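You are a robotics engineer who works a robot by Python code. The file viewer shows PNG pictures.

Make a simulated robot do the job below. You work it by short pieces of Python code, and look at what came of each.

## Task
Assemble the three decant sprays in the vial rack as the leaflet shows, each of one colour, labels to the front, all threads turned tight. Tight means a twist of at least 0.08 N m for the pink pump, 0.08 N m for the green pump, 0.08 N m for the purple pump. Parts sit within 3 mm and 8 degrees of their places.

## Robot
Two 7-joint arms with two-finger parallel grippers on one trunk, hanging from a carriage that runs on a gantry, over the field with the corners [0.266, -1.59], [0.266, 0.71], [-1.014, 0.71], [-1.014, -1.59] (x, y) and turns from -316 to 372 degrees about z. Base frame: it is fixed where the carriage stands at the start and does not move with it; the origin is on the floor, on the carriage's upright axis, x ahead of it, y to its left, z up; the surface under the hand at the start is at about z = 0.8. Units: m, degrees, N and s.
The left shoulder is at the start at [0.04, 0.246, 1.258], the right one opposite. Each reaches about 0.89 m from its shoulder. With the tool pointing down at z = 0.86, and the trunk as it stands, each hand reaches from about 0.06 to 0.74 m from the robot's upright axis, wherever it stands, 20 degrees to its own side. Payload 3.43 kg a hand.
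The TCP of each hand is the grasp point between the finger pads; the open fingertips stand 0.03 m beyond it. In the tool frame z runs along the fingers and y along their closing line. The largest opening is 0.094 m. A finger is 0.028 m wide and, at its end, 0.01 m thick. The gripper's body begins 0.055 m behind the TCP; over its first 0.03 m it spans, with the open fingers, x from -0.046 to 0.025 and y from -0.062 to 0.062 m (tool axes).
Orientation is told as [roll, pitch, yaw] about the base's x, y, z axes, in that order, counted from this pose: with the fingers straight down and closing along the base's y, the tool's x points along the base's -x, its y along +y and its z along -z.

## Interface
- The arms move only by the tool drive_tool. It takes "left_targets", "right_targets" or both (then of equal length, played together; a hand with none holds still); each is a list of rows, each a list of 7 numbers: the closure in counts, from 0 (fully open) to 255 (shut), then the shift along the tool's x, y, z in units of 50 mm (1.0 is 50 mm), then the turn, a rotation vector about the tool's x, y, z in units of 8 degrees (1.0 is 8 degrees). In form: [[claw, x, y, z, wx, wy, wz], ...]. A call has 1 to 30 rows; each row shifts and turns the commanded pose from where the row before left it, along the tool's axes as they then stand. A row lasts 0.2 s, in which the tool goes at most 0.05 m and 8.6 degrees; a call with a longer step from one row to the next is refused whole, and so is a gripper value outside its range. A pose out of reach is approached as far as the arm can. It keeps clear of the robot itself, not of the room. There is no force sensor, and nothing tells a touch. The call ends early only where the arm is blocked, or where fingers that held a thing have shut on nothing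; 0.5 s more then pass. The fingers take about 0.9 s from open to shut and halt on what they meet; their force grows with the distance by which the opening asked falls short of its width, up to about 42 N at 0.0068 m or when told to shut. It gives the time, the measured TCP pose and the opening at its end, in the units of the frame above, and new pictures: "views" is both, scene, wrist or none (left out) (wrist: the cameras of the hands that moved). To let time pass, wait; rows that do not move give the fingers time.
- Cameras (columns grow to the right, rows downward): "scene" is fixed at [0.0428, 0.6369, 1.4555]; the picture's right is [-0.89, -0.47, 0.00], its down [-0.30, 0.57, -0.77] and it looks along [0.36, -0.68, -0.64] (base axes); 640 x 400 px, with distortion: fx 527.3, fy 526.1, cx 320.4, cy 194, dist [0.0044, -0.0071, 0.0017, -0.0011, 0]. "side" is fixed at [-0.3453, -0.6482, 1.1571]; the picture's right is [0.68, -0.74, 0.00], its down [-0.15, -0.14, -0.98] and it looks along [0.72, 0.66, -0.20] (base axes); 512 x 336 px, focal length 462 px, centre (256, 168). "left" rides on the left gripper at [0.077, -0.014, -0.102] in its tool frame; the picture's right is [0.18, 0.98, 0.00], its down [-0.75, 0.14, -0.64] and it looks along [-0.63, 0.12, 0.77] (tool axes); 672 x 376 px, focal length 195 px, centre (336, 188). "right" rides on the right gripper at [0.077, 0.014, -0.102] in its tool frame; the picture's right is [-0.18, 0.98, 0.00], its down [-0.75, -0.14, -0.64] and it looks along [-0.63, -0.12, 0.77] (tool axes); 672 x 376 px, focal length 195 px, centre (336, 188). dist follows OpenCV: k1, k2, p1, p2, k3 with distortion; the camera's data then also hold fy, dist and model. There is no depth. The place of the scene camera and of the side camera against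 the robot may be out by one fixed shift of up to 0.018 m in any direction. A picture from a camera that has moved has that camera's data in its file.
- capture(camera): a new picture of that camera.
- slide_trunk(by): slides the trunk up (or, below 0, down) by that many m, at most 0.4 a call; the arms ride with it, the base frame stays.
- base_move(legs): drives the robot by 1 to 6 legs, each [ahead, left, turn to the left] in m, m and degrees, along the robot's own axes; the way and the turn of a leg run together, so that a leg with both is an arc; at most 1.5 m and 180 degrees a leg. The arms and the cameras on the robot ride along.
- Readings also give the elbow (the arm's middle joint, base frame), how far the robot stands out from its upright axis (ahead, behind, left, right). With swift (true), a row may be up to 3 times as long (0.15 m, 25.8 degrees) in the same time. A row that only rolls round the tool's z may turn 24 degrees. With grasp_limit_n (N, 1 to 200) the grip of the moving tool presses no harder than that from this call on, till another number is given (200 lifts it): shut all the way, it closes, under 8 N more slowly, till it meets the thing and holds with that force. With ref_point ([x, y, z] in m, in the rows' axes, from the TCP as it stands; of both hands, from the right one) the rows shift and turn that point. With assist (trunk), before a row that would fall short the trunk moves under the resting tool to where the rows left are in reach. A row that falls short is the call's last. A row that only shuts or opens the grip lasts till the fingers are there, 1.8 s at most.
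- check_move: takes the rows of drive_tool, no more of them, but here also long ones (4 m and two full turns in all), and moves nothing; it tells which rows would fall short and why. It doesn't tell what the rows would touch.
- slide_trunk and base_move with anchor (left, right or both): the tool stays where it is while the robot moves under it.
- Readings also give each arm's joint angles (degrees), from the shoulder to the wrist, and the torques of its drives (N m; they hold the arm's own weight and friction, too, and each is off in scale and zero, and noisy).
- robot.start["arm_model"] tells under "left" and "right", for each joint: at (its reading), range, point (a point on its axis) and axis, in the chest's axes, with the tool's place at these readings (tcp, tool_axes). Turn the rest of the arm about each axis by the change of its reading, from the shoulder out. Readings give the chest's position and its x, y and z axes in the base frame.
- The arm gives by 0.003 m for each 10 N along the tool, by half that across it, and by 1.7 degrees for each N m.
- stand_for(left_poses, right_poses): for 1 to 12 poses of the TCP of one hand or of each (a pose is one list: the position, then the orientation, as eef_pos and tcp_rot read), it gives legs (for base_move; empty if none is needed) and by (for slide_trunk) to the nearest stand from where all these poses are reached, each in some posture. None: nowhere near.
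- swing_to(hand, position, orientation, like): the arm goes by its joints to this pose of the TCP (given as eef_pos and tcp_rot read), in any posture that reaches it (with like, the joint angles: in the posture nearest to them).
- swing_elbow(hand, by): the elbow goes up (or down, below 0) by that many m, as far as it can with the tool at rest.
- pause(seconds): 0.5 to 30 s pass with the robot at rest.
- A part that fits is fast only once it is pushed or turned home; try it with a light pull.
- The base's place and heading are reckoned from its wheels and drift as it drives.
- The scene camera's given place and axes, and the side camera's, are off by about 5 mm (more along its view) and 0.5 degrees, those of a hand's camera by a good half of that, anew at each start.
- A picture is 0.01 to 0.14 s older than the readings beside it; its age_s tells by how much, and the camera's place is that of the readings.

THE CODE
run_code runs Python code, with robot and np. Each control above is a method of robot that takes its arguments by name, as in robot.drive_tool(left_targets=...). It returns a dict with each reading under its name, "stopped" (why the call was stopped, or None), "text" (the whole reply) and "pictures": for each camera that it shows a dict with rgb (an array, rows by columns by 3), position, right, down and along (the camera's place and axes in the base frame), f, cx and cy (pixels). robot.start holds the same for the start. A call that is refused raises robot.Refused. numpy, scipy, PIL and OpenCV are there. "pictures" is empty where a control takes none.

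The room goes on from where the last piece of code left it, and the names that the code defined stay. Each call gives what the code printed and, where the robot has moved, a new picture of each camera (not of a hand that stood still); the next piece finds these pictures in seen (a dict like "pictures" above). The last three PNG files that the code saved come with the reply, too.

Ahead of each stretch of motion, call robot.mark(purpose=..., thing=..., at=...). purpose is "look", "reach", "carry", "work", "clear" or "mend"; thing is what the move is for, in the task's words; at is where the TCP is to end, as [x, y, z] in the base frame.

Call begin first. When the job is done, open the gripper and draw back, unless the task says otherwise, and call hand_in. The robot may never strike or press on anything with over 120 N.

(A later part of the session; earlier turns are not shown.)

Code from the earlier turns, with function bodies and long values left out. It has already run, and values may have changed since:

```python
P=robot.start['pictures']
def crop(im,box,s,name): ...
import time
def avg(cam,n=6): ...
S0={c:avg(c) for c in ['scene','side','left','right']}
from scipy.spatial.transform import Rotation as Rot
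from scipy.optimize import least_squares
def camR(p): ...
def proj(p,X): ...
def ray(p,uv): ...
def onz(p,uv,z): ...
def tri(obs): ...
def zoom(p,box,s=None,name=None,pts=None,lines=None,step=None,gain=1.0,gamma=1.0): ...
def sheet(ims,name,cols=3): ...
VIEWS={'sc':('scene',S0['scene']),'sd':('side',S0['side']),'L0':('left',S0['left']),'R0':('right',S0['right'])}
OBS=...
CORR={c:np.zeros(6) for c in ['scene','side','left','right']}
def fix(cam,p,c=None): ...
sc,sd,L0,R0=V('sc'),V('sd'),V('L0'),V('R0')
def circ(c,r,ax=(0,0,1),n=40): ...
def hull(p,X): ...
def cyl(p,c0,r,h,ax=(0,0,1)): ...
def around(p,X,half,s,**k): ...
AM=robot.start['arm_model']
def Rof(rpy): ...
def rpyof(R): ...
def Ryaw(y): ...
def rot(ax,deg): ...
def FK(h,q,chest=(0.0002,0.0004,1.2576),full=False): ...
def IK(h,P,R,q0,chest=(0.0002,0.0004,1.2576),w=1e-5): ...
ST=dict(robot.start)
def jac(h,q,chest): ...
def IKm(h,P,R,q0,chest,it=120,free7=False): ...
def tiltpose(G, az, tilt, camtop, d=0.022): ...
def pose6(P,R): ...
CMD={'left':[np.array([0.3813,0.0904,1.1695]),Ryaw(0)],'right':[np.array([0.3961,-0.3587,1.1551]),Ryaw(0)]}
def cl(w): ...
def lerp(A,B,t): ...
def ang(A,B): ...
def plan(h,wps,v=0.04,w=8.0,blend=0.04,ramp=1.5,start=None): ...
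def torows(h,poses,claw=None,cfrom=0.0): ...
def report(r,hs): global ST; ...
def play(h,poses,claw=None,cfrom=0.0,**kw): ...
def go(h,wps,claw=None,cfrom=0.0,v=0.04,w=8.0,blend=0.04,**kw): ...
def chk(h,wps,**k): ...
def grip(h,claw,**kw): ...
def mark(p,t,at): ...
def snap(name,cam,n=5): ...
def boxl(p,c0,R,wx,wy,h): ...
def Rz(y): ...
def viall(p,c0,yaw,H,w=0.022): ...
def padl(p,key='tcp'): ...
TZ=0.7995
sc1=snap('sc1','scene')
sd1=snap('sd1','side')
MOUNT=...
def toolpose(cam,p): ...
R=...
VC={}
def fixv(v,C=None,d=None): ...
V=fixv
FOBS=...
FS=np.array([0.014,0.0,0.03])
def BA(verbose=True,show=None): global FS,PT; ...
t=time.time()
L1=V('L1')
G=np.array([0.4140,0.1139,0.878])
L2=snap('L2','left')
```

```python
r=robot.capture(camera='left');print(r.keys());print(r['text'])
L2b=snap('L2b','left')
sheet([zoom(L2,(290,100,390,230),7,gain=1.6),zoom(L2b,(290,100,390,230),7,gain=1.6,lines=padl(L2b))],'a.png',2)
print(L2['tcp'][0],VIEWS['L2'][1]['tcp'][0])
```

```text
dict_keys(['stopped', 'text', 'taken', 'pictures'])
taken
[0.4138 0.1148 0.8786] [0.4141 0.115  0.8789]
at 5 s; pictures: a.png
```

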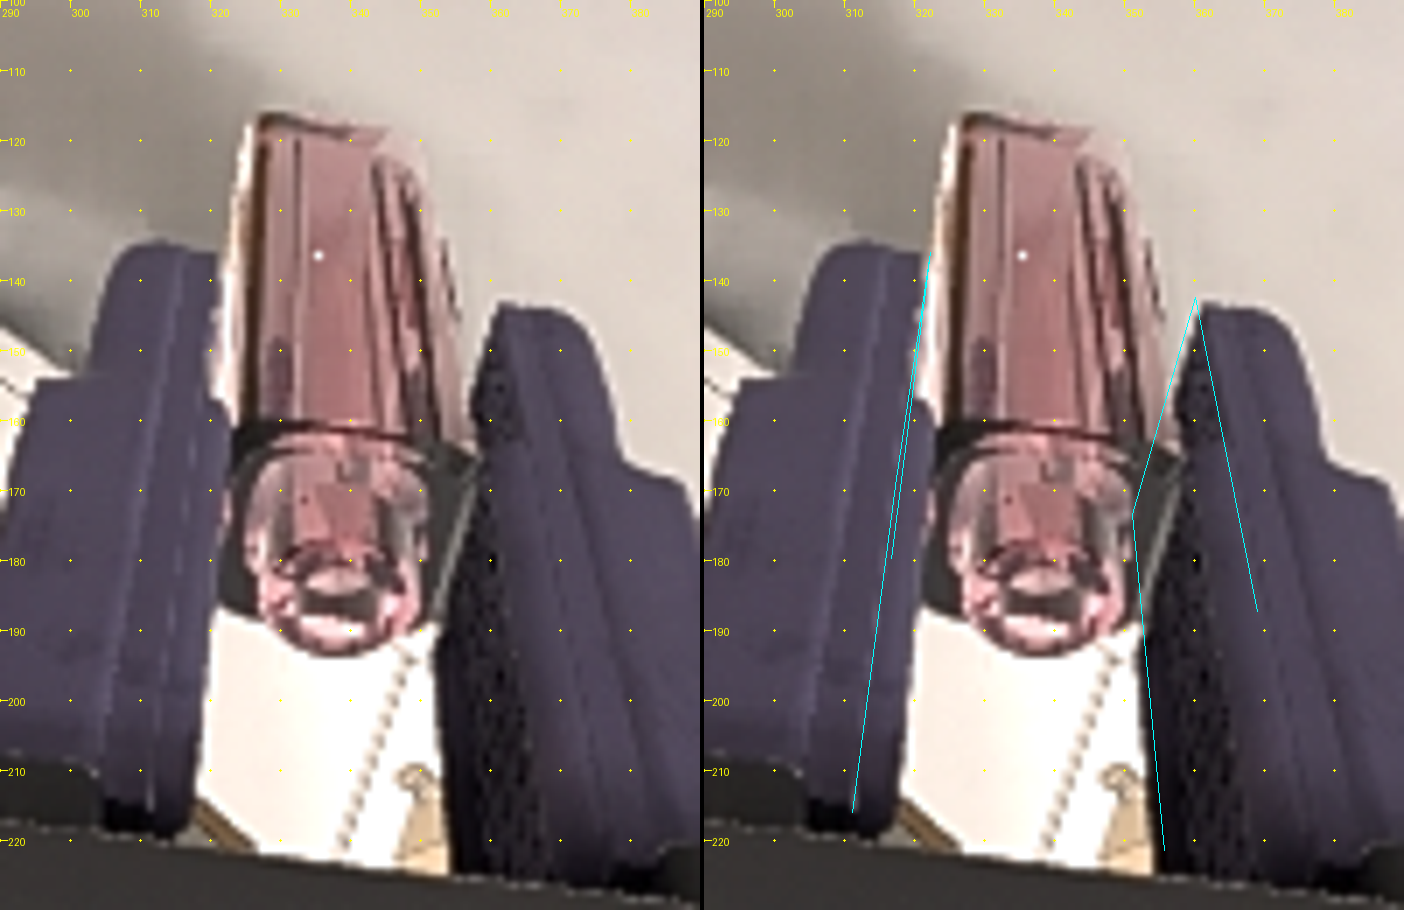

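```python
L0,R0,L1=V('L0'),V('R0'),V('L1')
sheet([zoom(L0,(190,115,290,225),7,gamma=0.55,lines=padl(L0)),zoom(L0,(380,135,480,245),7,gamma=0.55,lines=padl(L0))],'a.png',2)
sd2=snap('sd2','side');sc2=snap('sc2','scene')
sheet([zoom(sd2,(205,150,265,225),10,gamma=0.7),zoom(sc2,(235,190,295,265),10,gamma=0.7)],'b.png',2)
sheet([zoom(L1,(270,120,410,235),5,gamma=0.55,lines=padl(L1)),zoom(L2,(270,120,410,235),5,gamma=0.55)],'c.png',2)
```

```text
at 5 s; pictures: a.png, b.png, c.png
```

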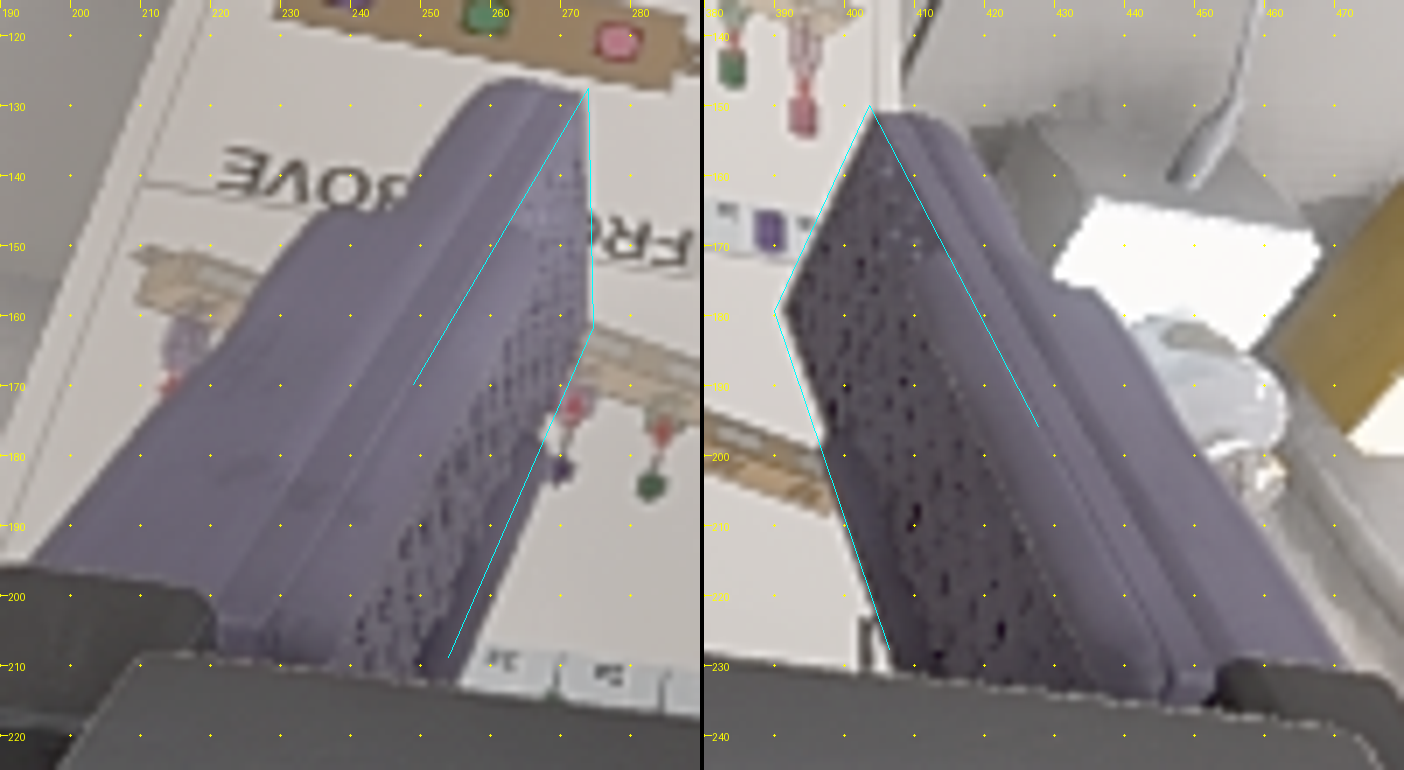

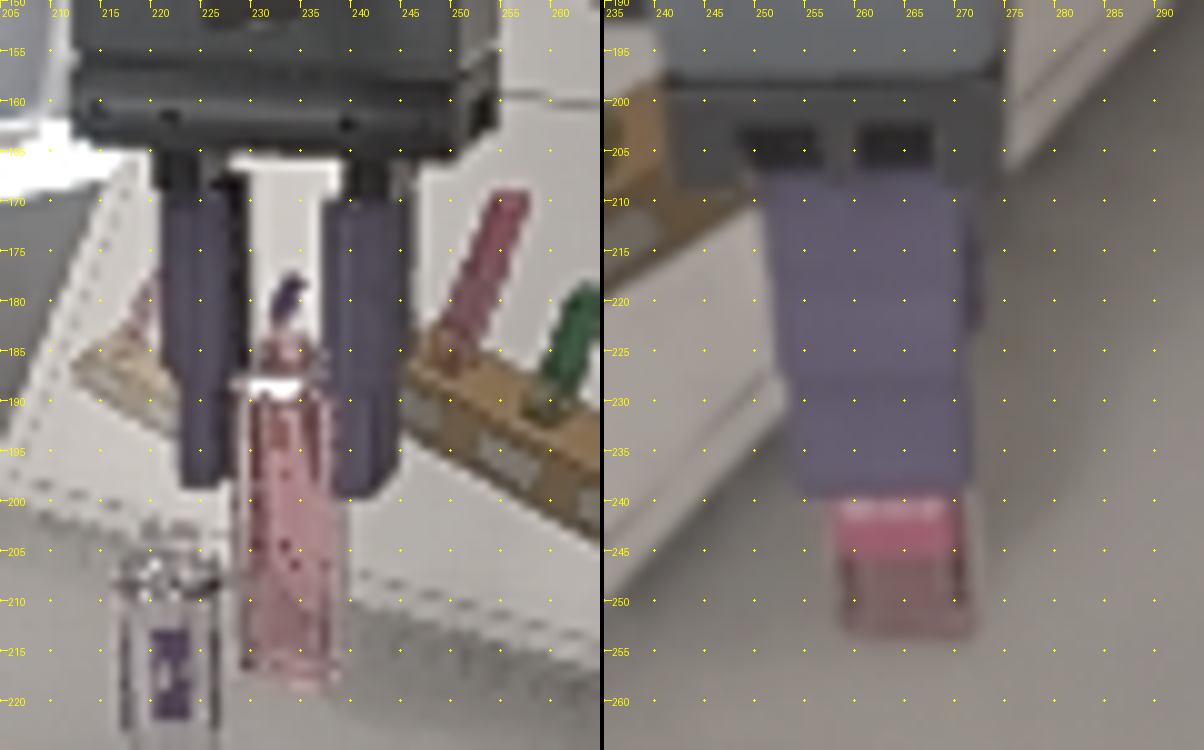

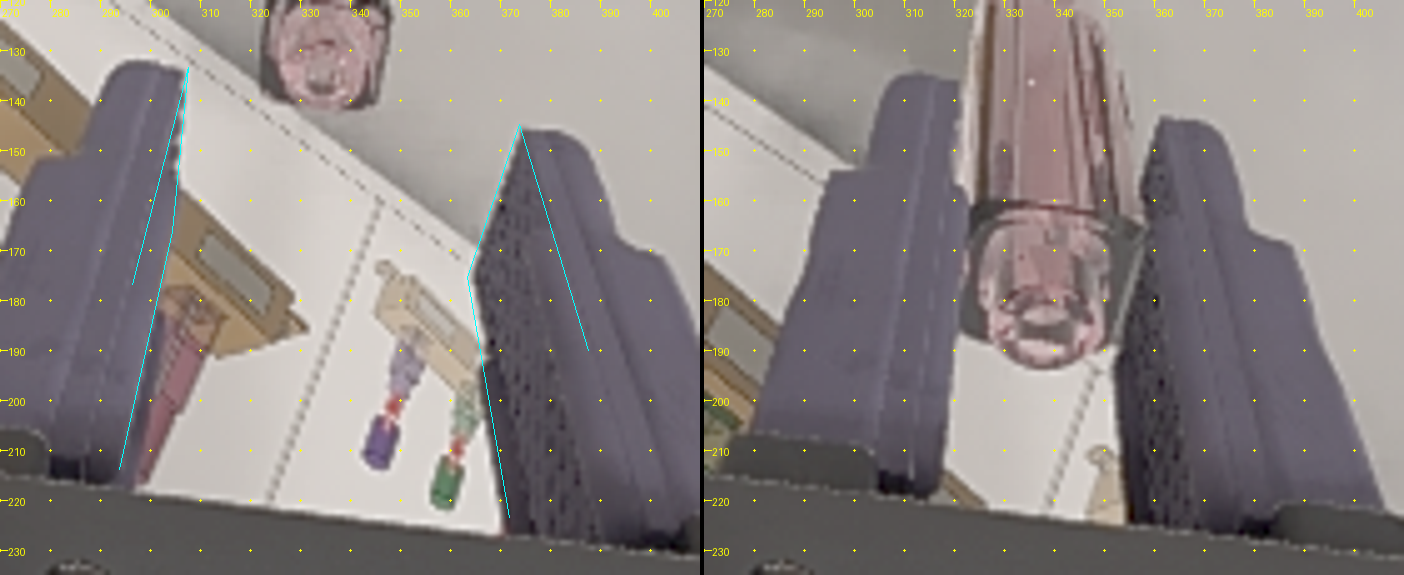

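```python
mark('carry','pink vial',(0.242,0.0257,0.885))
go('left',[(G+[0,0,0.10],Ryaw(29.5)),((0.242,0.0255,0.978),Ryaw(90)),((0.242,0.0255,0.916),Ryaw(90))],blend=0.04)
L3=snap('L3','left');sd3=snap('sd3','side');sc3=snap('sc3','scene')
for p,n in((L2,'a.png'),(L3,'b.png')):
    P,R=p['tcp']; ls=viall(p,P+R@[0,0,0.0788],rpyof(R)[2],0.083)
    if p is L3: ls+=boxl(p,PT['rackP'],Rz(0),0.0245,0.0245,-0.02)[:1]
    sheet([zoom(p,(295,95,385,205),8,gain=1.3),zoom(p,(295,95,385,205),8,gain=1.3,lines=ls)],n,2)
print(P)
B=P+R@[0,0,0.0788]
sheet([around(p,B+[0,0,0.02],30,10,gain=1.3,lines=(viall(p,B,90,0.083) if k else None)) for k in(0,1) for p in(sd3,sc3)],'c.png',2)
```

```text
left t 6.8 pos [0.3894 0.1017 0.9758] rot [0.0, 0.1, 38.0] err mm [147.4  76.2  59.8] deg [ -0.1   0.  -52. ] w 0.0107 chest 1.2579
   q [119.5, 19.4, -128.2, 120.8, -53.1, 10.9, -136.5] tau [17.16, -1.34, 7.9, -0.3, -0.17, 0.08, -0.03]
STOPPED stopped in row 4 (left hand): the held thing left the tool; the commanded pose is now the measured one
time: 6.8
left_eef_pos: [0.3894, 0.1017, 0.9758]
left_tcp_rot: [0.0, 0.1, 38.0]
left_gripper_width: 0.0107
left_joint angles: [119.5, 19.4, -128.2, 120.8, -53.1, 10.9, -136.5]
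left_joint torques: [17.16, -1.34, 7.9, -0.3, -0.17, 0.08, -0.03]
left_elbow: [0.3324, 0.3343, 1.4046]
right_eef_pos: [0.3968, -0.3592, 1.1551]
right_tcp_rot: [0.0, 0.0, 0.0]
right_gripper_width: 0.0939
right_joint angles: [-14.2, 135.1, 19.6, 121.2, -63.8, 35.9, 143.6]
right_joint torques: [12.19, 9.64, 7.17, -5.2, -0.02, -0.05, 0.07]
right_elbow: [0.1254, -0.4762, 1.4902]
left joints allow a turn about the tool's z of: [40.0, -310.0]
trunk travel left (down, up): [-0.491, 0.29]
robot x, y, heading: [0.0004, 0.0025, 0.3]
stands out: [0.45, 0.094, 0.41, 0.561]
chest position: [0.0002, 0.0005, 1.2579]
chest axes: [[1.0, 0.0, 0.0], [0.0, 1.0, 0.0001], [0.0, -0.0001, 1.0]]
stopped in row 4 (left hand): the held thing left the tool; the commanded pose is now the measured one
Traceback (most recent call last):
  File "code18", line 3, in <module>
    go('left',[(G+[0,0,0.10],Ryaw(29.5)),((0.242,0.0255,0.978),Ryaw(90)),((0.242,0.0255,0.916),Ryaw(90))],blend=0.04)
    ~~^^^^^^^^^^^^^^^^^^^^^^^^^^^^^^^^^^^^^^^^^^^^^^^^^^^^^^^^^^^^^^^^^^^^^^^^^^^^^^^^^^^^^^^^^^^^^^^^^^^^^^^^^^^^^^^
  File "code11", line 49, in go
    def go(h,wps,claw=None,cfrom=0.0,v=0.04,w=8.0,blend=0.04,**kw): return play(h,plan(h,wps,v,w,blend),claw,cfrom,**kw)
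                                                                           ~~~~^^^^^^^^^^^^^^^^^^^^^^^^^^^^^^^^^^^^^^^^^
  File "code11", line 47, in play
    if r['stopped']: raise RuntimeError('stopped')
                     ^^^^^^^^^^^^^^^^^^^^^^^^^^^^^
RuntimeError: stopped
at 7 s; pictures: scene, left, side
```

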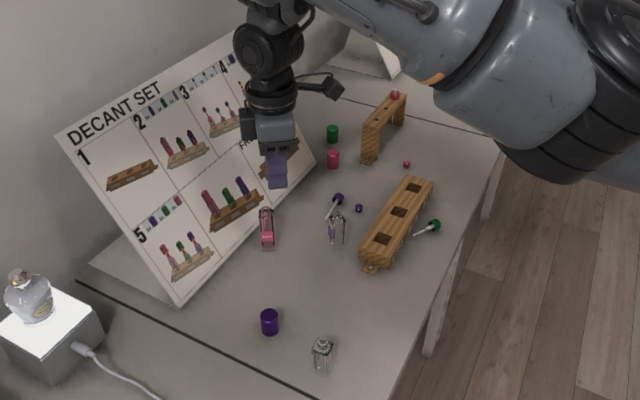

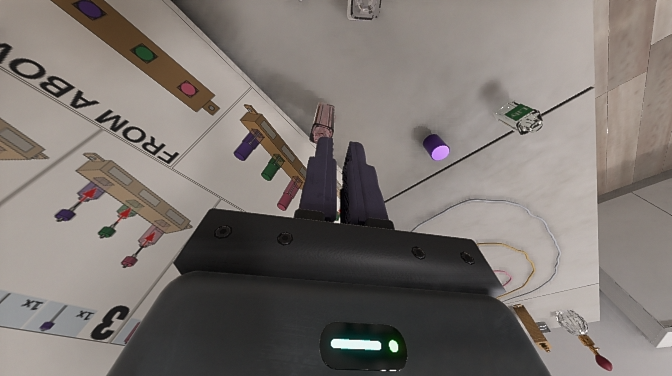

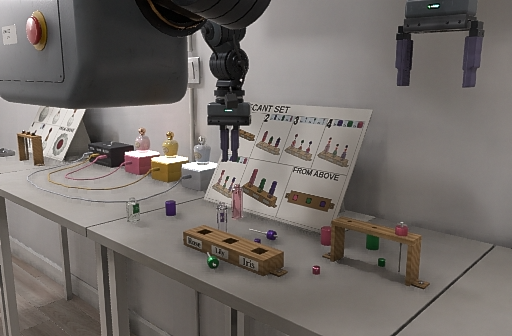

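```python
CMD['left']=[np.array(ST['left_eef_pos']),Rof(ST['left_tcp_rot'])]
L3=snap('L3','left');sd3=snap('sd3','side');sc3=snap('sc3','scene')
sheet([zoom(L3,(305,95,365,155),10,gain=1.3,lines=padl(L3)),zoom(sc3,(240,198,300,258),10,gain=1.3),zoom(sd3,(210,170,270,230),10),zoom(L3,(410,120,470,180),10)],'a.png',2)
zoom(L3,(490,90,560,145),12,'b.png',gain=1.2)
P,R=L2['tcp']
zoom(L2,(295,95,385,205),8,'c.png',gain=1.3,lines=viall(L2,P+R@[0,0,0.0788],rpyof(R)[2],0.083))
```

```text
at 7 s; pictures: a.png, b.png, c.png
```

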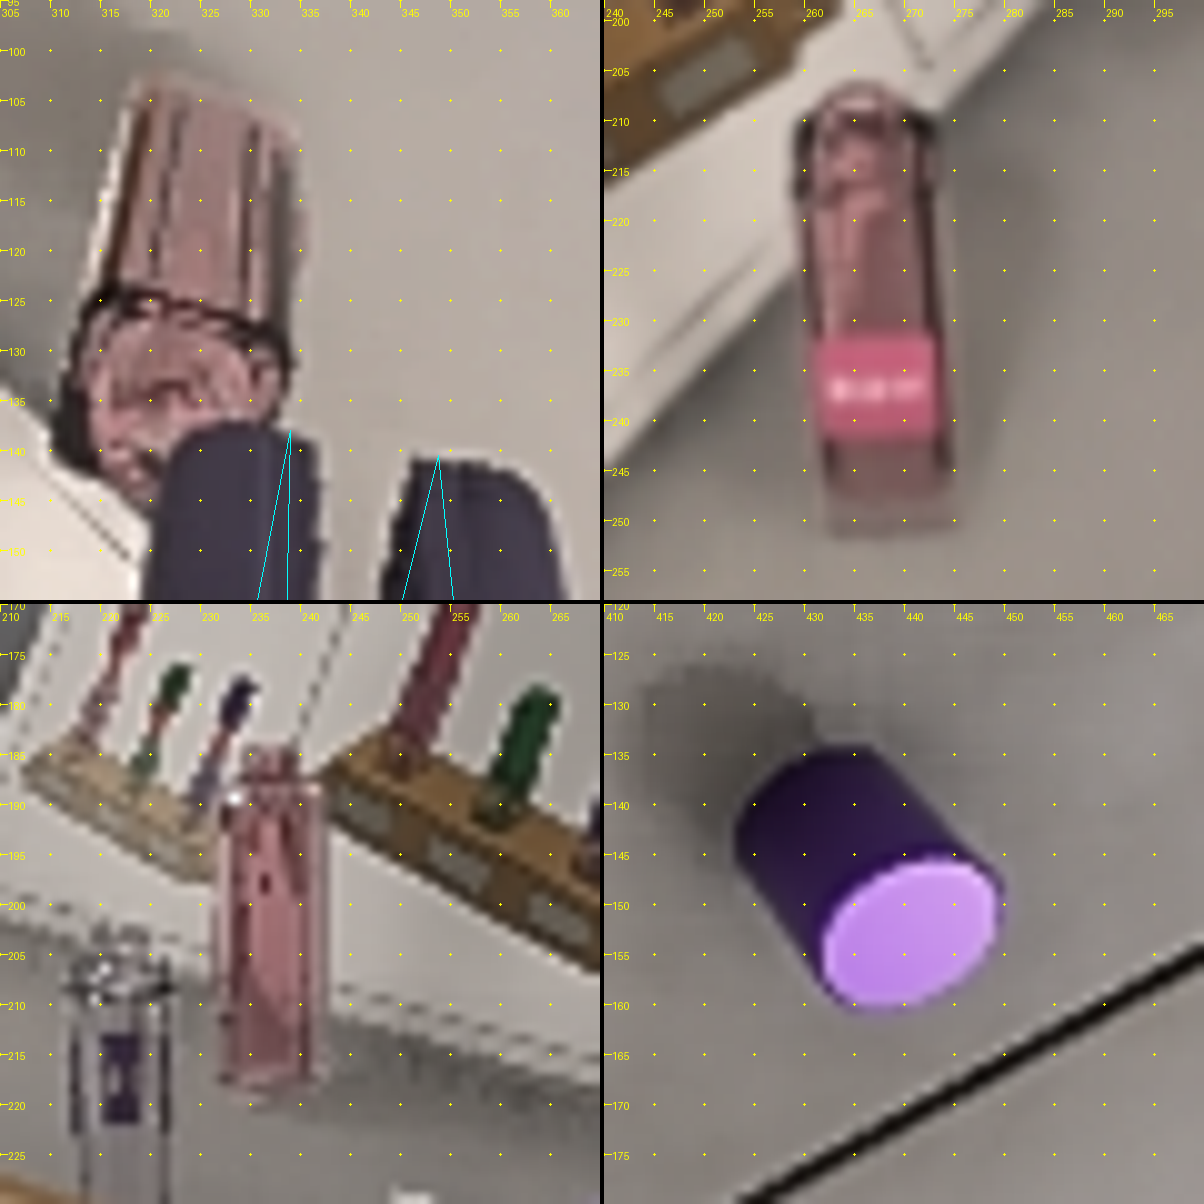

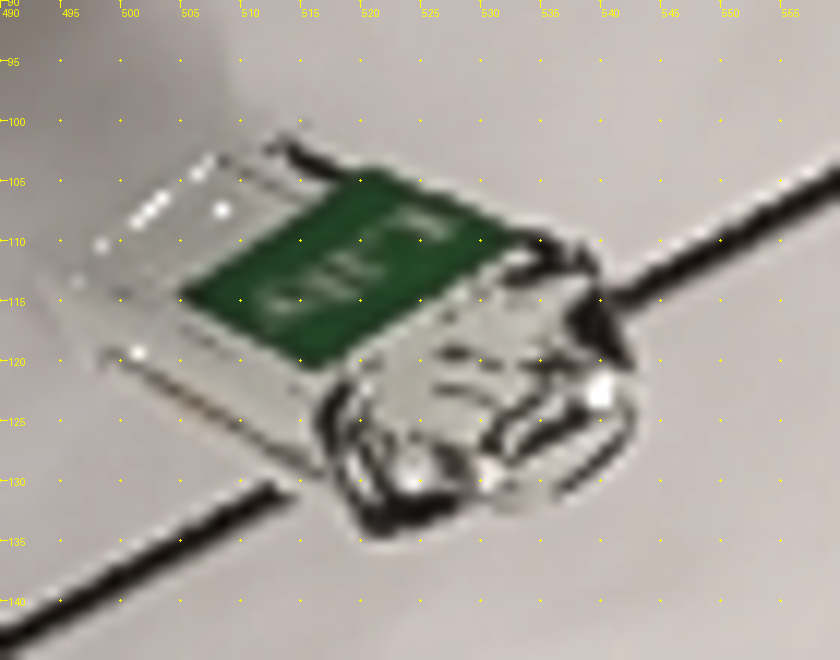

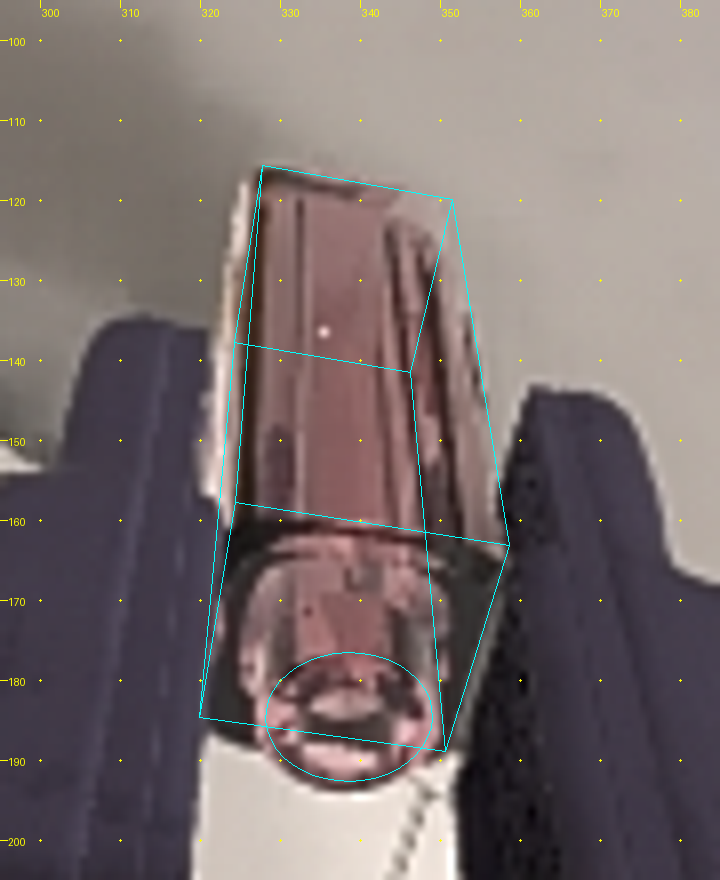

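```python
def viall(p,c0,yaw,H,w=0.022):
    c0=np.array(c0,float)
    return boxl(p,c0,Rz(yaw),w,w,H-0.0085)+[proj(p,circ(c0+[0,0,H],0.0068))]
OBS['purplecap']['L3']=(440.6,152.7)
OBS['greenneck']['L3']=(536.3,126.0)
OBS['lilyA']={'L1':(558.5,60.2),'L3':(504.5,114.6)}
OBS['lilyB']={'L1':(581.7,40.0),'L3':(520.8,103.6),'sd':(133,214)}
BA(show=['neck','rack','lily'])
X,e=tri([(V('sc'),(265.8,208.8)),(V('sd'),(237,184.7))]);print(X,e)
L3=V('L3')
sheet([zoom(L3,(300,95,350,155),12,gain=1.3,lines=viall(L3,(*X[:2],TZ),y,0.083)) for y in (30,34)],'a.png',2)
```

```text
scene [ 5.2  7.5 21.2] [-0.26 -0.06  0.01]
side [ 4.4 11.9 -3.6] [-0.01 -0.12  0.23]
left [-1.3 -1.1  4.1] [ 0.49  0.14 -0.06]
right [ 0.7  1.3 -1.4] [-0.13 -0.2  -0.22]
finger [0.0135 0.0005 0.0299]
{'L0': [0.2, -0.0, 0.2], 'L1': [-0.2, -0.3, -0.5], 'L3': [0.1, 0.3, 0.3], 'R0': [-0.0, 0.1, 0.0]}
F [[0.0, -0.1], [0.1, -0.2], [-0.1, -0.4], [-0.1, 0.2], [0.0, 0.0], [0.2, -0.0], [-0.3, 0.3], [0.1, -0.1], [-0.1, 0.2], [0.2, 0.3], [-0.1, -0.5], [0.2, -0.0], [-0.1, -0.2], [-0.0, 0.0]]
rackP [0.2421 0.0254 0.8275] 
rackG [ 0.2419 -0.0495  0.8275] 
rackV [ 0.2422 -0.1251  0.8275] 
rackFL [0.2134 0.0595 0.8262] 
rackBL [0.2695 0.0612 0.8272] 
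rackFR [ 0.2142 -0.1597  0.8268] 
rackBR [ 0.2697 -0.1601  0.8278] 
rackFLb [0.2134 0.0592 0.799 ] 
pinkneck [0.414  0.1137 0.8825] 
greenneck [0.228  0.2647 0.8554] 
purpleneck [0.3134 0.0496 0.869 ] 
lilyA [0.238  0.2549 0.8203] 
lilyB [0.2199 0.2521 0.8213] 
[0.4144 0.1037 0.8825] [array([0.1, 0.2]), array([ 0.1, -0.1])]
at 7 s; pictures: a.png
```

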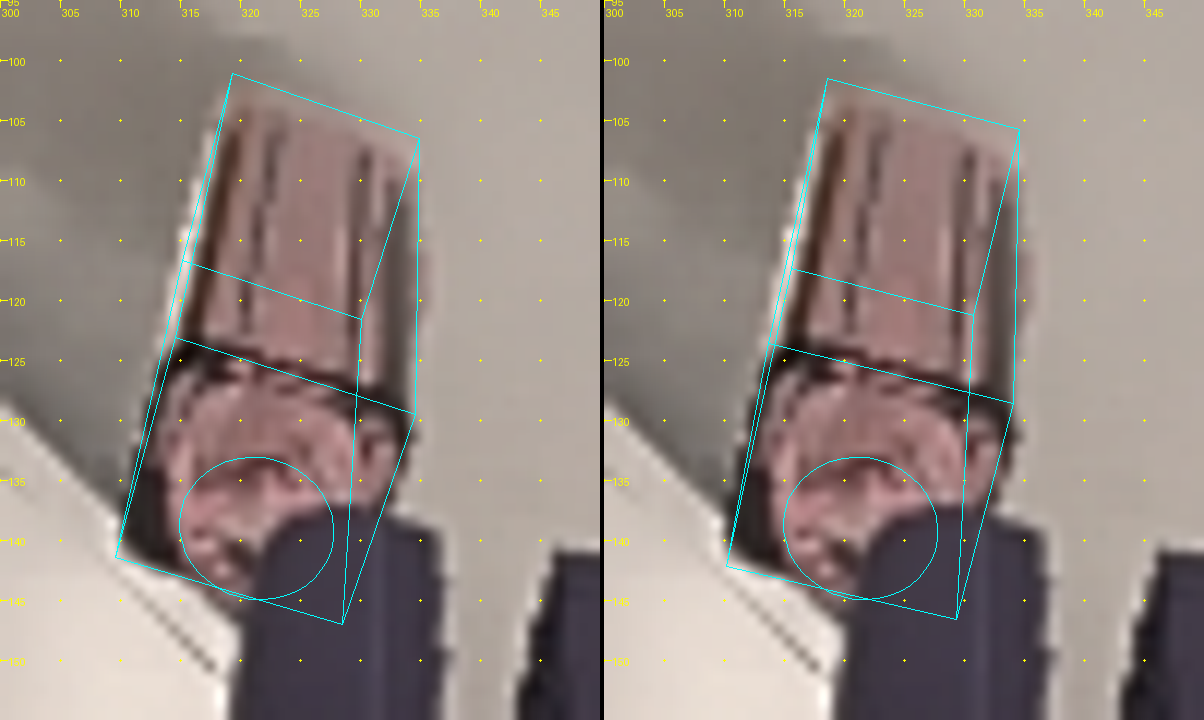

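```python
G=np.array([0.4146,0.1034,0.8880])
mark('mend','pink vial',G)
go('left',[((0.4146,0.1034,0.945),Ryaw(31)),(G,Ryaw(31))],cl(0.042),v=0.013,blend=0.02)
grip('left',255,grasp_limit_n=20)
L4=snap('L4','left')
P,R=L4['tcp'];print(P)
sheet([zoom(L4,(295,95,385,205),8,gain=1.3,lines=l) for l in(None,viall(L4,P+R@[0,0,P[2]-TZ],rpyof(R)[2],0.083))],'a.png',2)
```

```text
left t 9.4 pos [0.4151 0.1046 0.8863] rot [0.2, -0.5, 31.2] err mm [ 0.5  1.2 -1.7] deg [ 0.4 -0.3  0.2] w 0.0427 chest 1.2579
   q [108.3, 14.9, -134.1, 110.3, -48.1, 4.2, -148.8] tau [18.48, -0.8, 7.15, 0.2, -0.06, 0.07, -0.06]
left t 11.1 pos [0.4152 0.1048 0.8862] rot [0.2, 0.0, 31.2] err mm [ 0.6  1.4 -1.8] deg [0.2 0.1 0.2] w 0.0233 chest 1.2579
   q [108.3, 15.0, -134.1, 110.1, -48.0, 4.5, -149.1] tau [18.22, -1.19, 7.29, 0.06, -0.13, 0.12, 0.01]
[0.415  0.1042 0.8858]
at 11 s; pictures: scene, left, side, a.png
```

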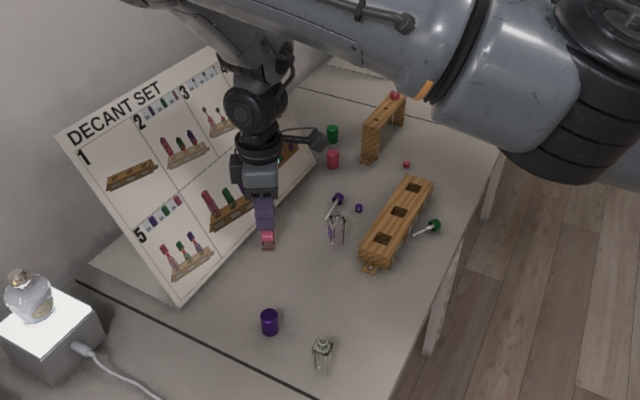

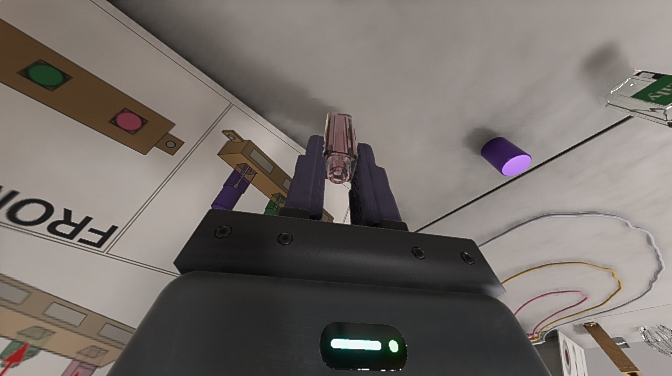

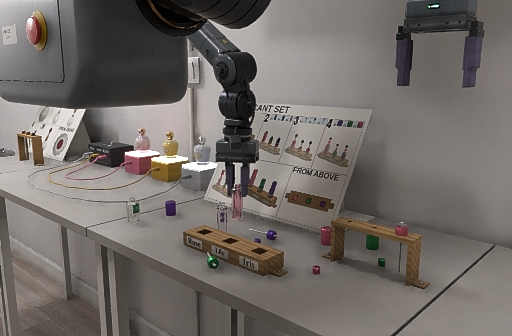

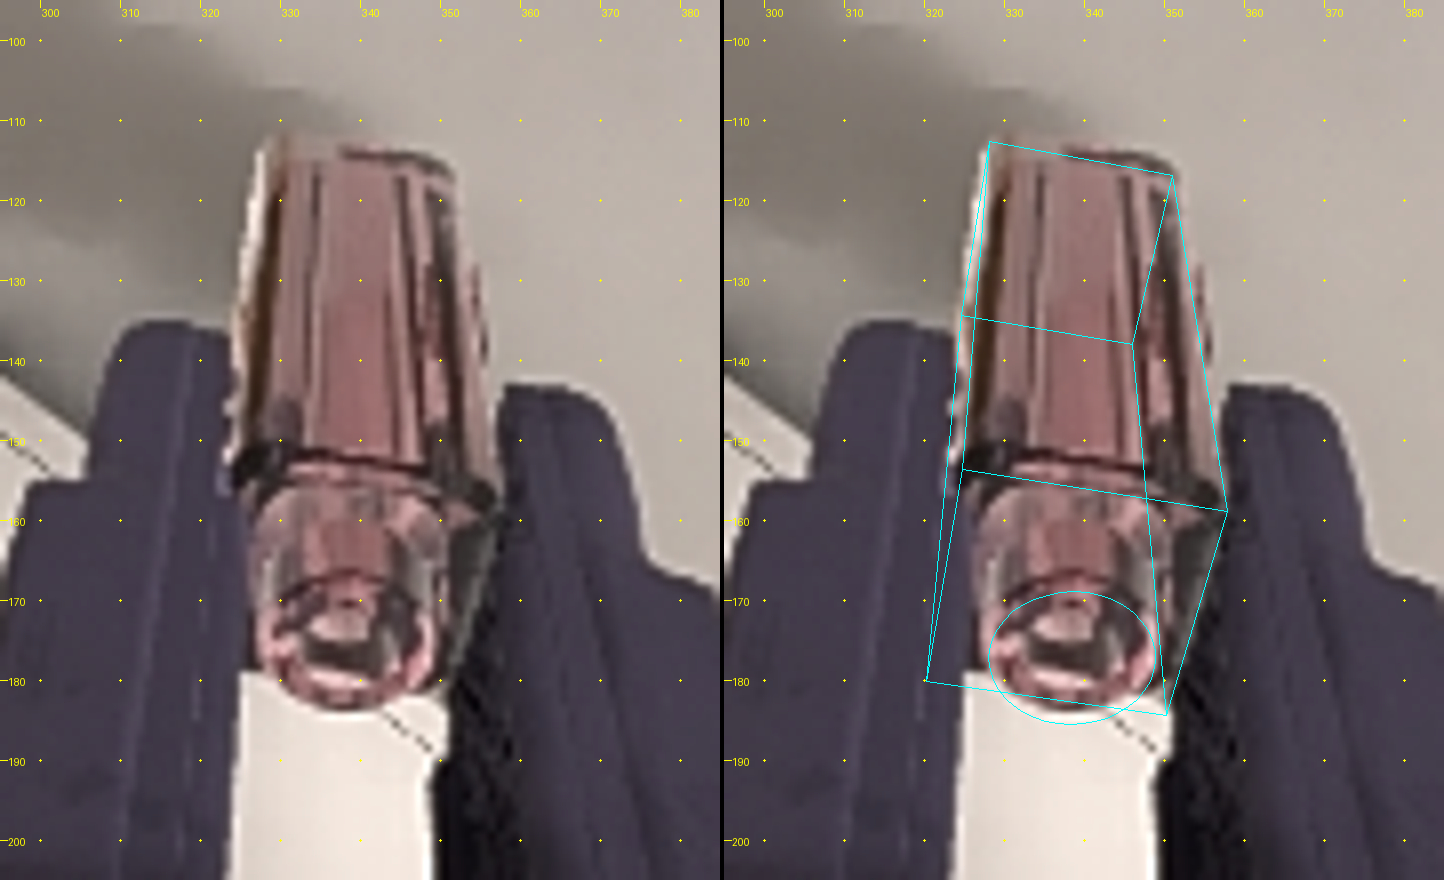

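```python
CMD['left']=[np.array([0.4149,0.1038,0.8857]),Ryaw(31.15)]
G=CMD['left'][0].copy();R0_=CMD['left'][1]
mark('carry','pink vial',(0.242,0.0254,0.894))
play('left',plan('left',[(G+[0,0,0.095],R0_),((0.242,0.0254,0.982),Ryaw(90)),((0.242,0.0254,0.923),Ryaw(90))],ramp=3,v=0.035))
L5=snap('L5','left');sd5=snap('sd5','side');sc5=snap('sc5','scene')
p=L5;P,R=p['tcp'];B=P+R@[0,0,0.0863];print(P,B)
ls=viall(p,B,rpyof(R)[2],0.083,0.0228)+boxl(p,PT['rackP'],Rz(0),0.0245,0.0245,-0.02)[:1]
sheet([zoom(p,(295,85,385,195),8,gain=1.3),zoom(p,(295,85,385,195),8,gain=1.3,lines=ls)],'a.png',2)
zoom(p,(270,0,400,100),9,'b.png',gamma=0.7,lines=boxl(p,PT['rackG'],Rz(0),0.0245,0.0245,-0.02)[:2])
sheet([around(p,B+[0,0,0.02],30,10,gain=1.3,lines=(viall(p,B,90,0.083,0.0228) if k else None)) for k in(0,1) for p in(sd5,sc5)],'c.png',2)
```

```text
left t 14.3 pos [0.2424 0.0283 0.9243] rot [0.2, -0.1, 89.6] err mm [0.4 2.9 1.3] deg [ 0.1  0.2 -0.4] w 0.0233 chest 1.2579
   q [107.4, 2.0, -118.8, 132.4, -57.6, -4.6, -55.8] tau [14.73, 0.2, 7.37, 1.94, -0.06, 0.03, -0.03]
[0.2433 0.0277 0.924 ] [0.243  0.0279 0.8377]
at 14 s; pictures: scene, left, side, a.png, b.png, c.png
```

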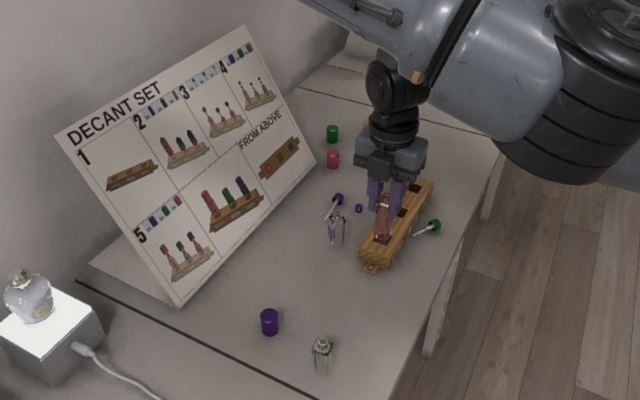

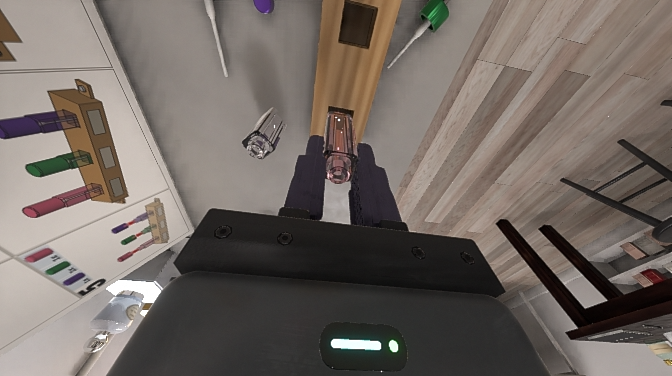

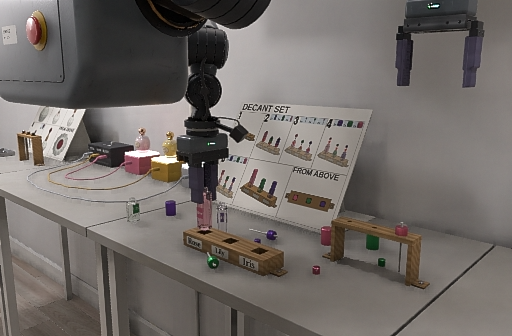

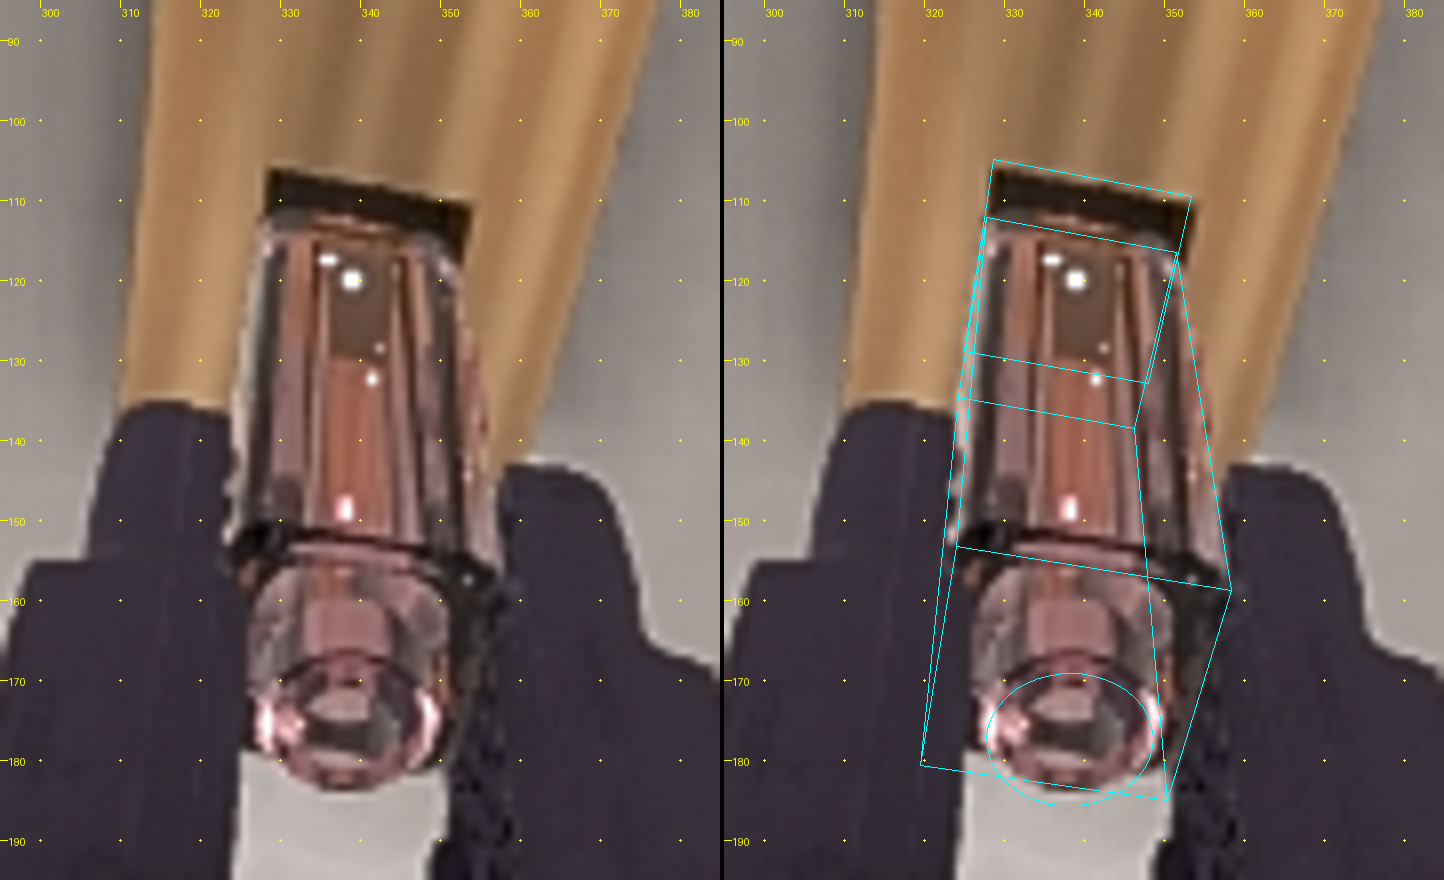

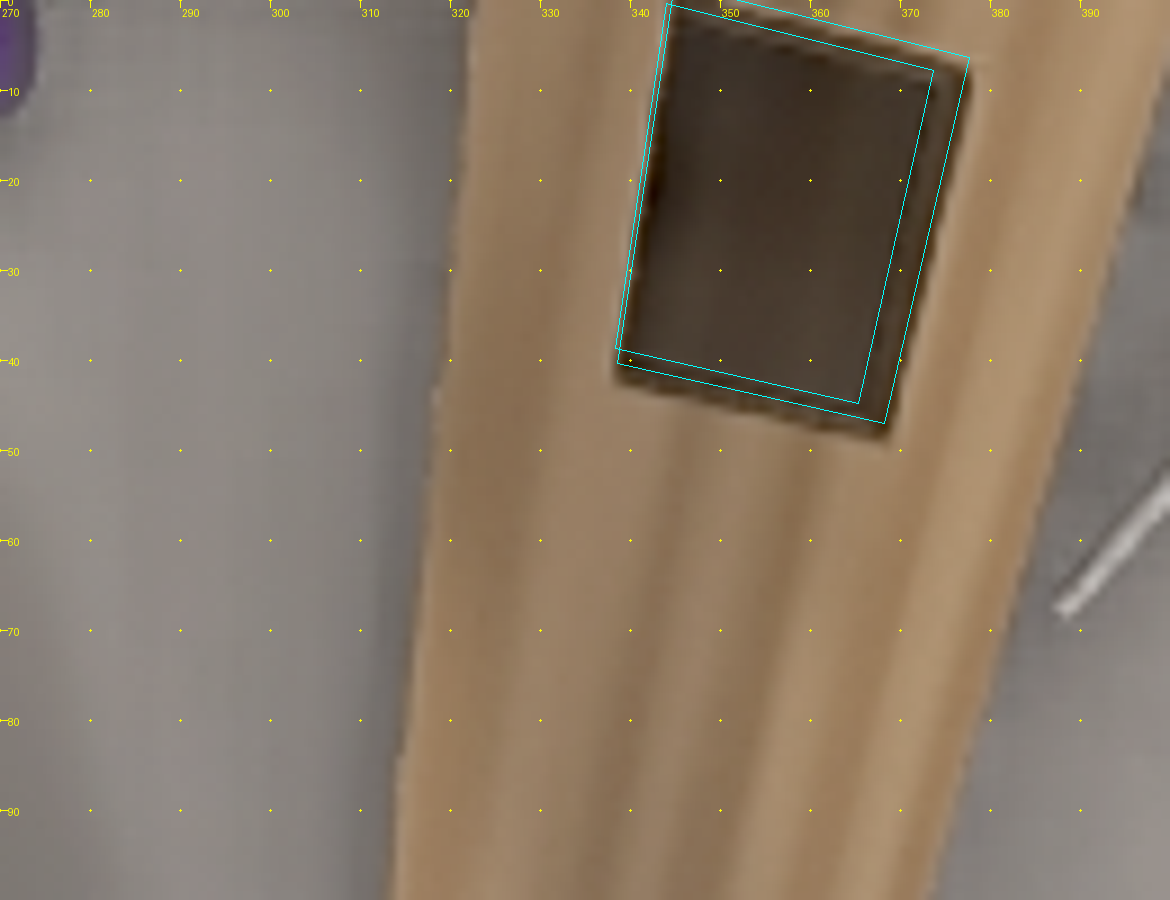

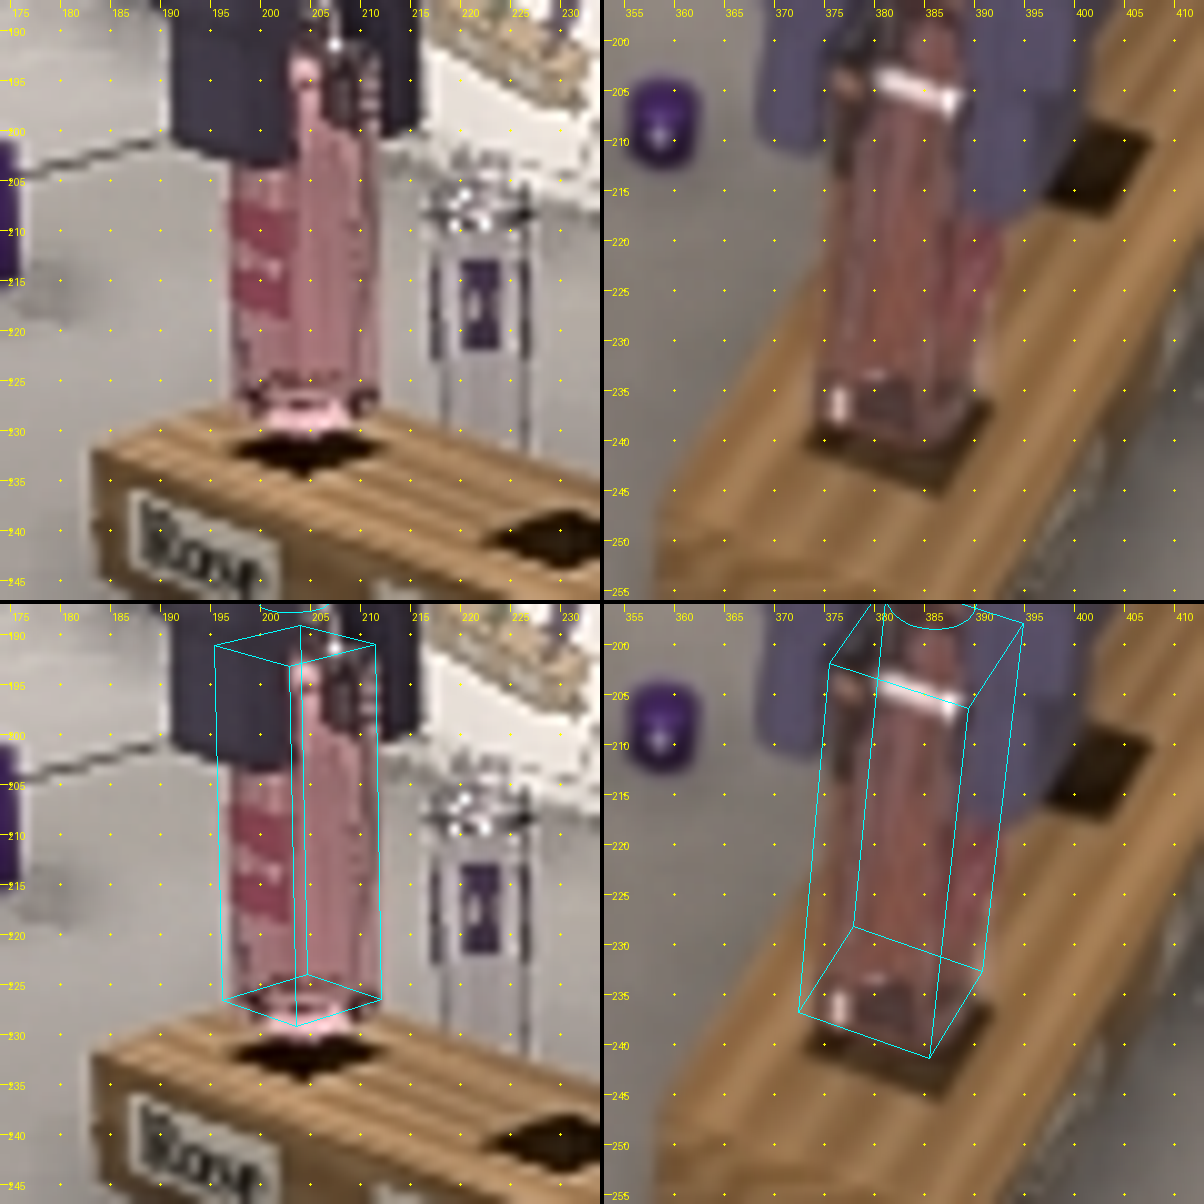

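```python
zoom(L5,(375,0,465,80),12,'a.png',gain=1.3)
sheet([zoom(L5,(195,0,280,90),9,gain=1.3),zoom(L5,(232,98,297,168),11,gain=1.3,lines=viall(L5,(*PT['purpleneck'][:2],TZ),47,0.07,0.022))],'b.png',2)
```

```text
at 14 s; pictures: a.png, b.png
```

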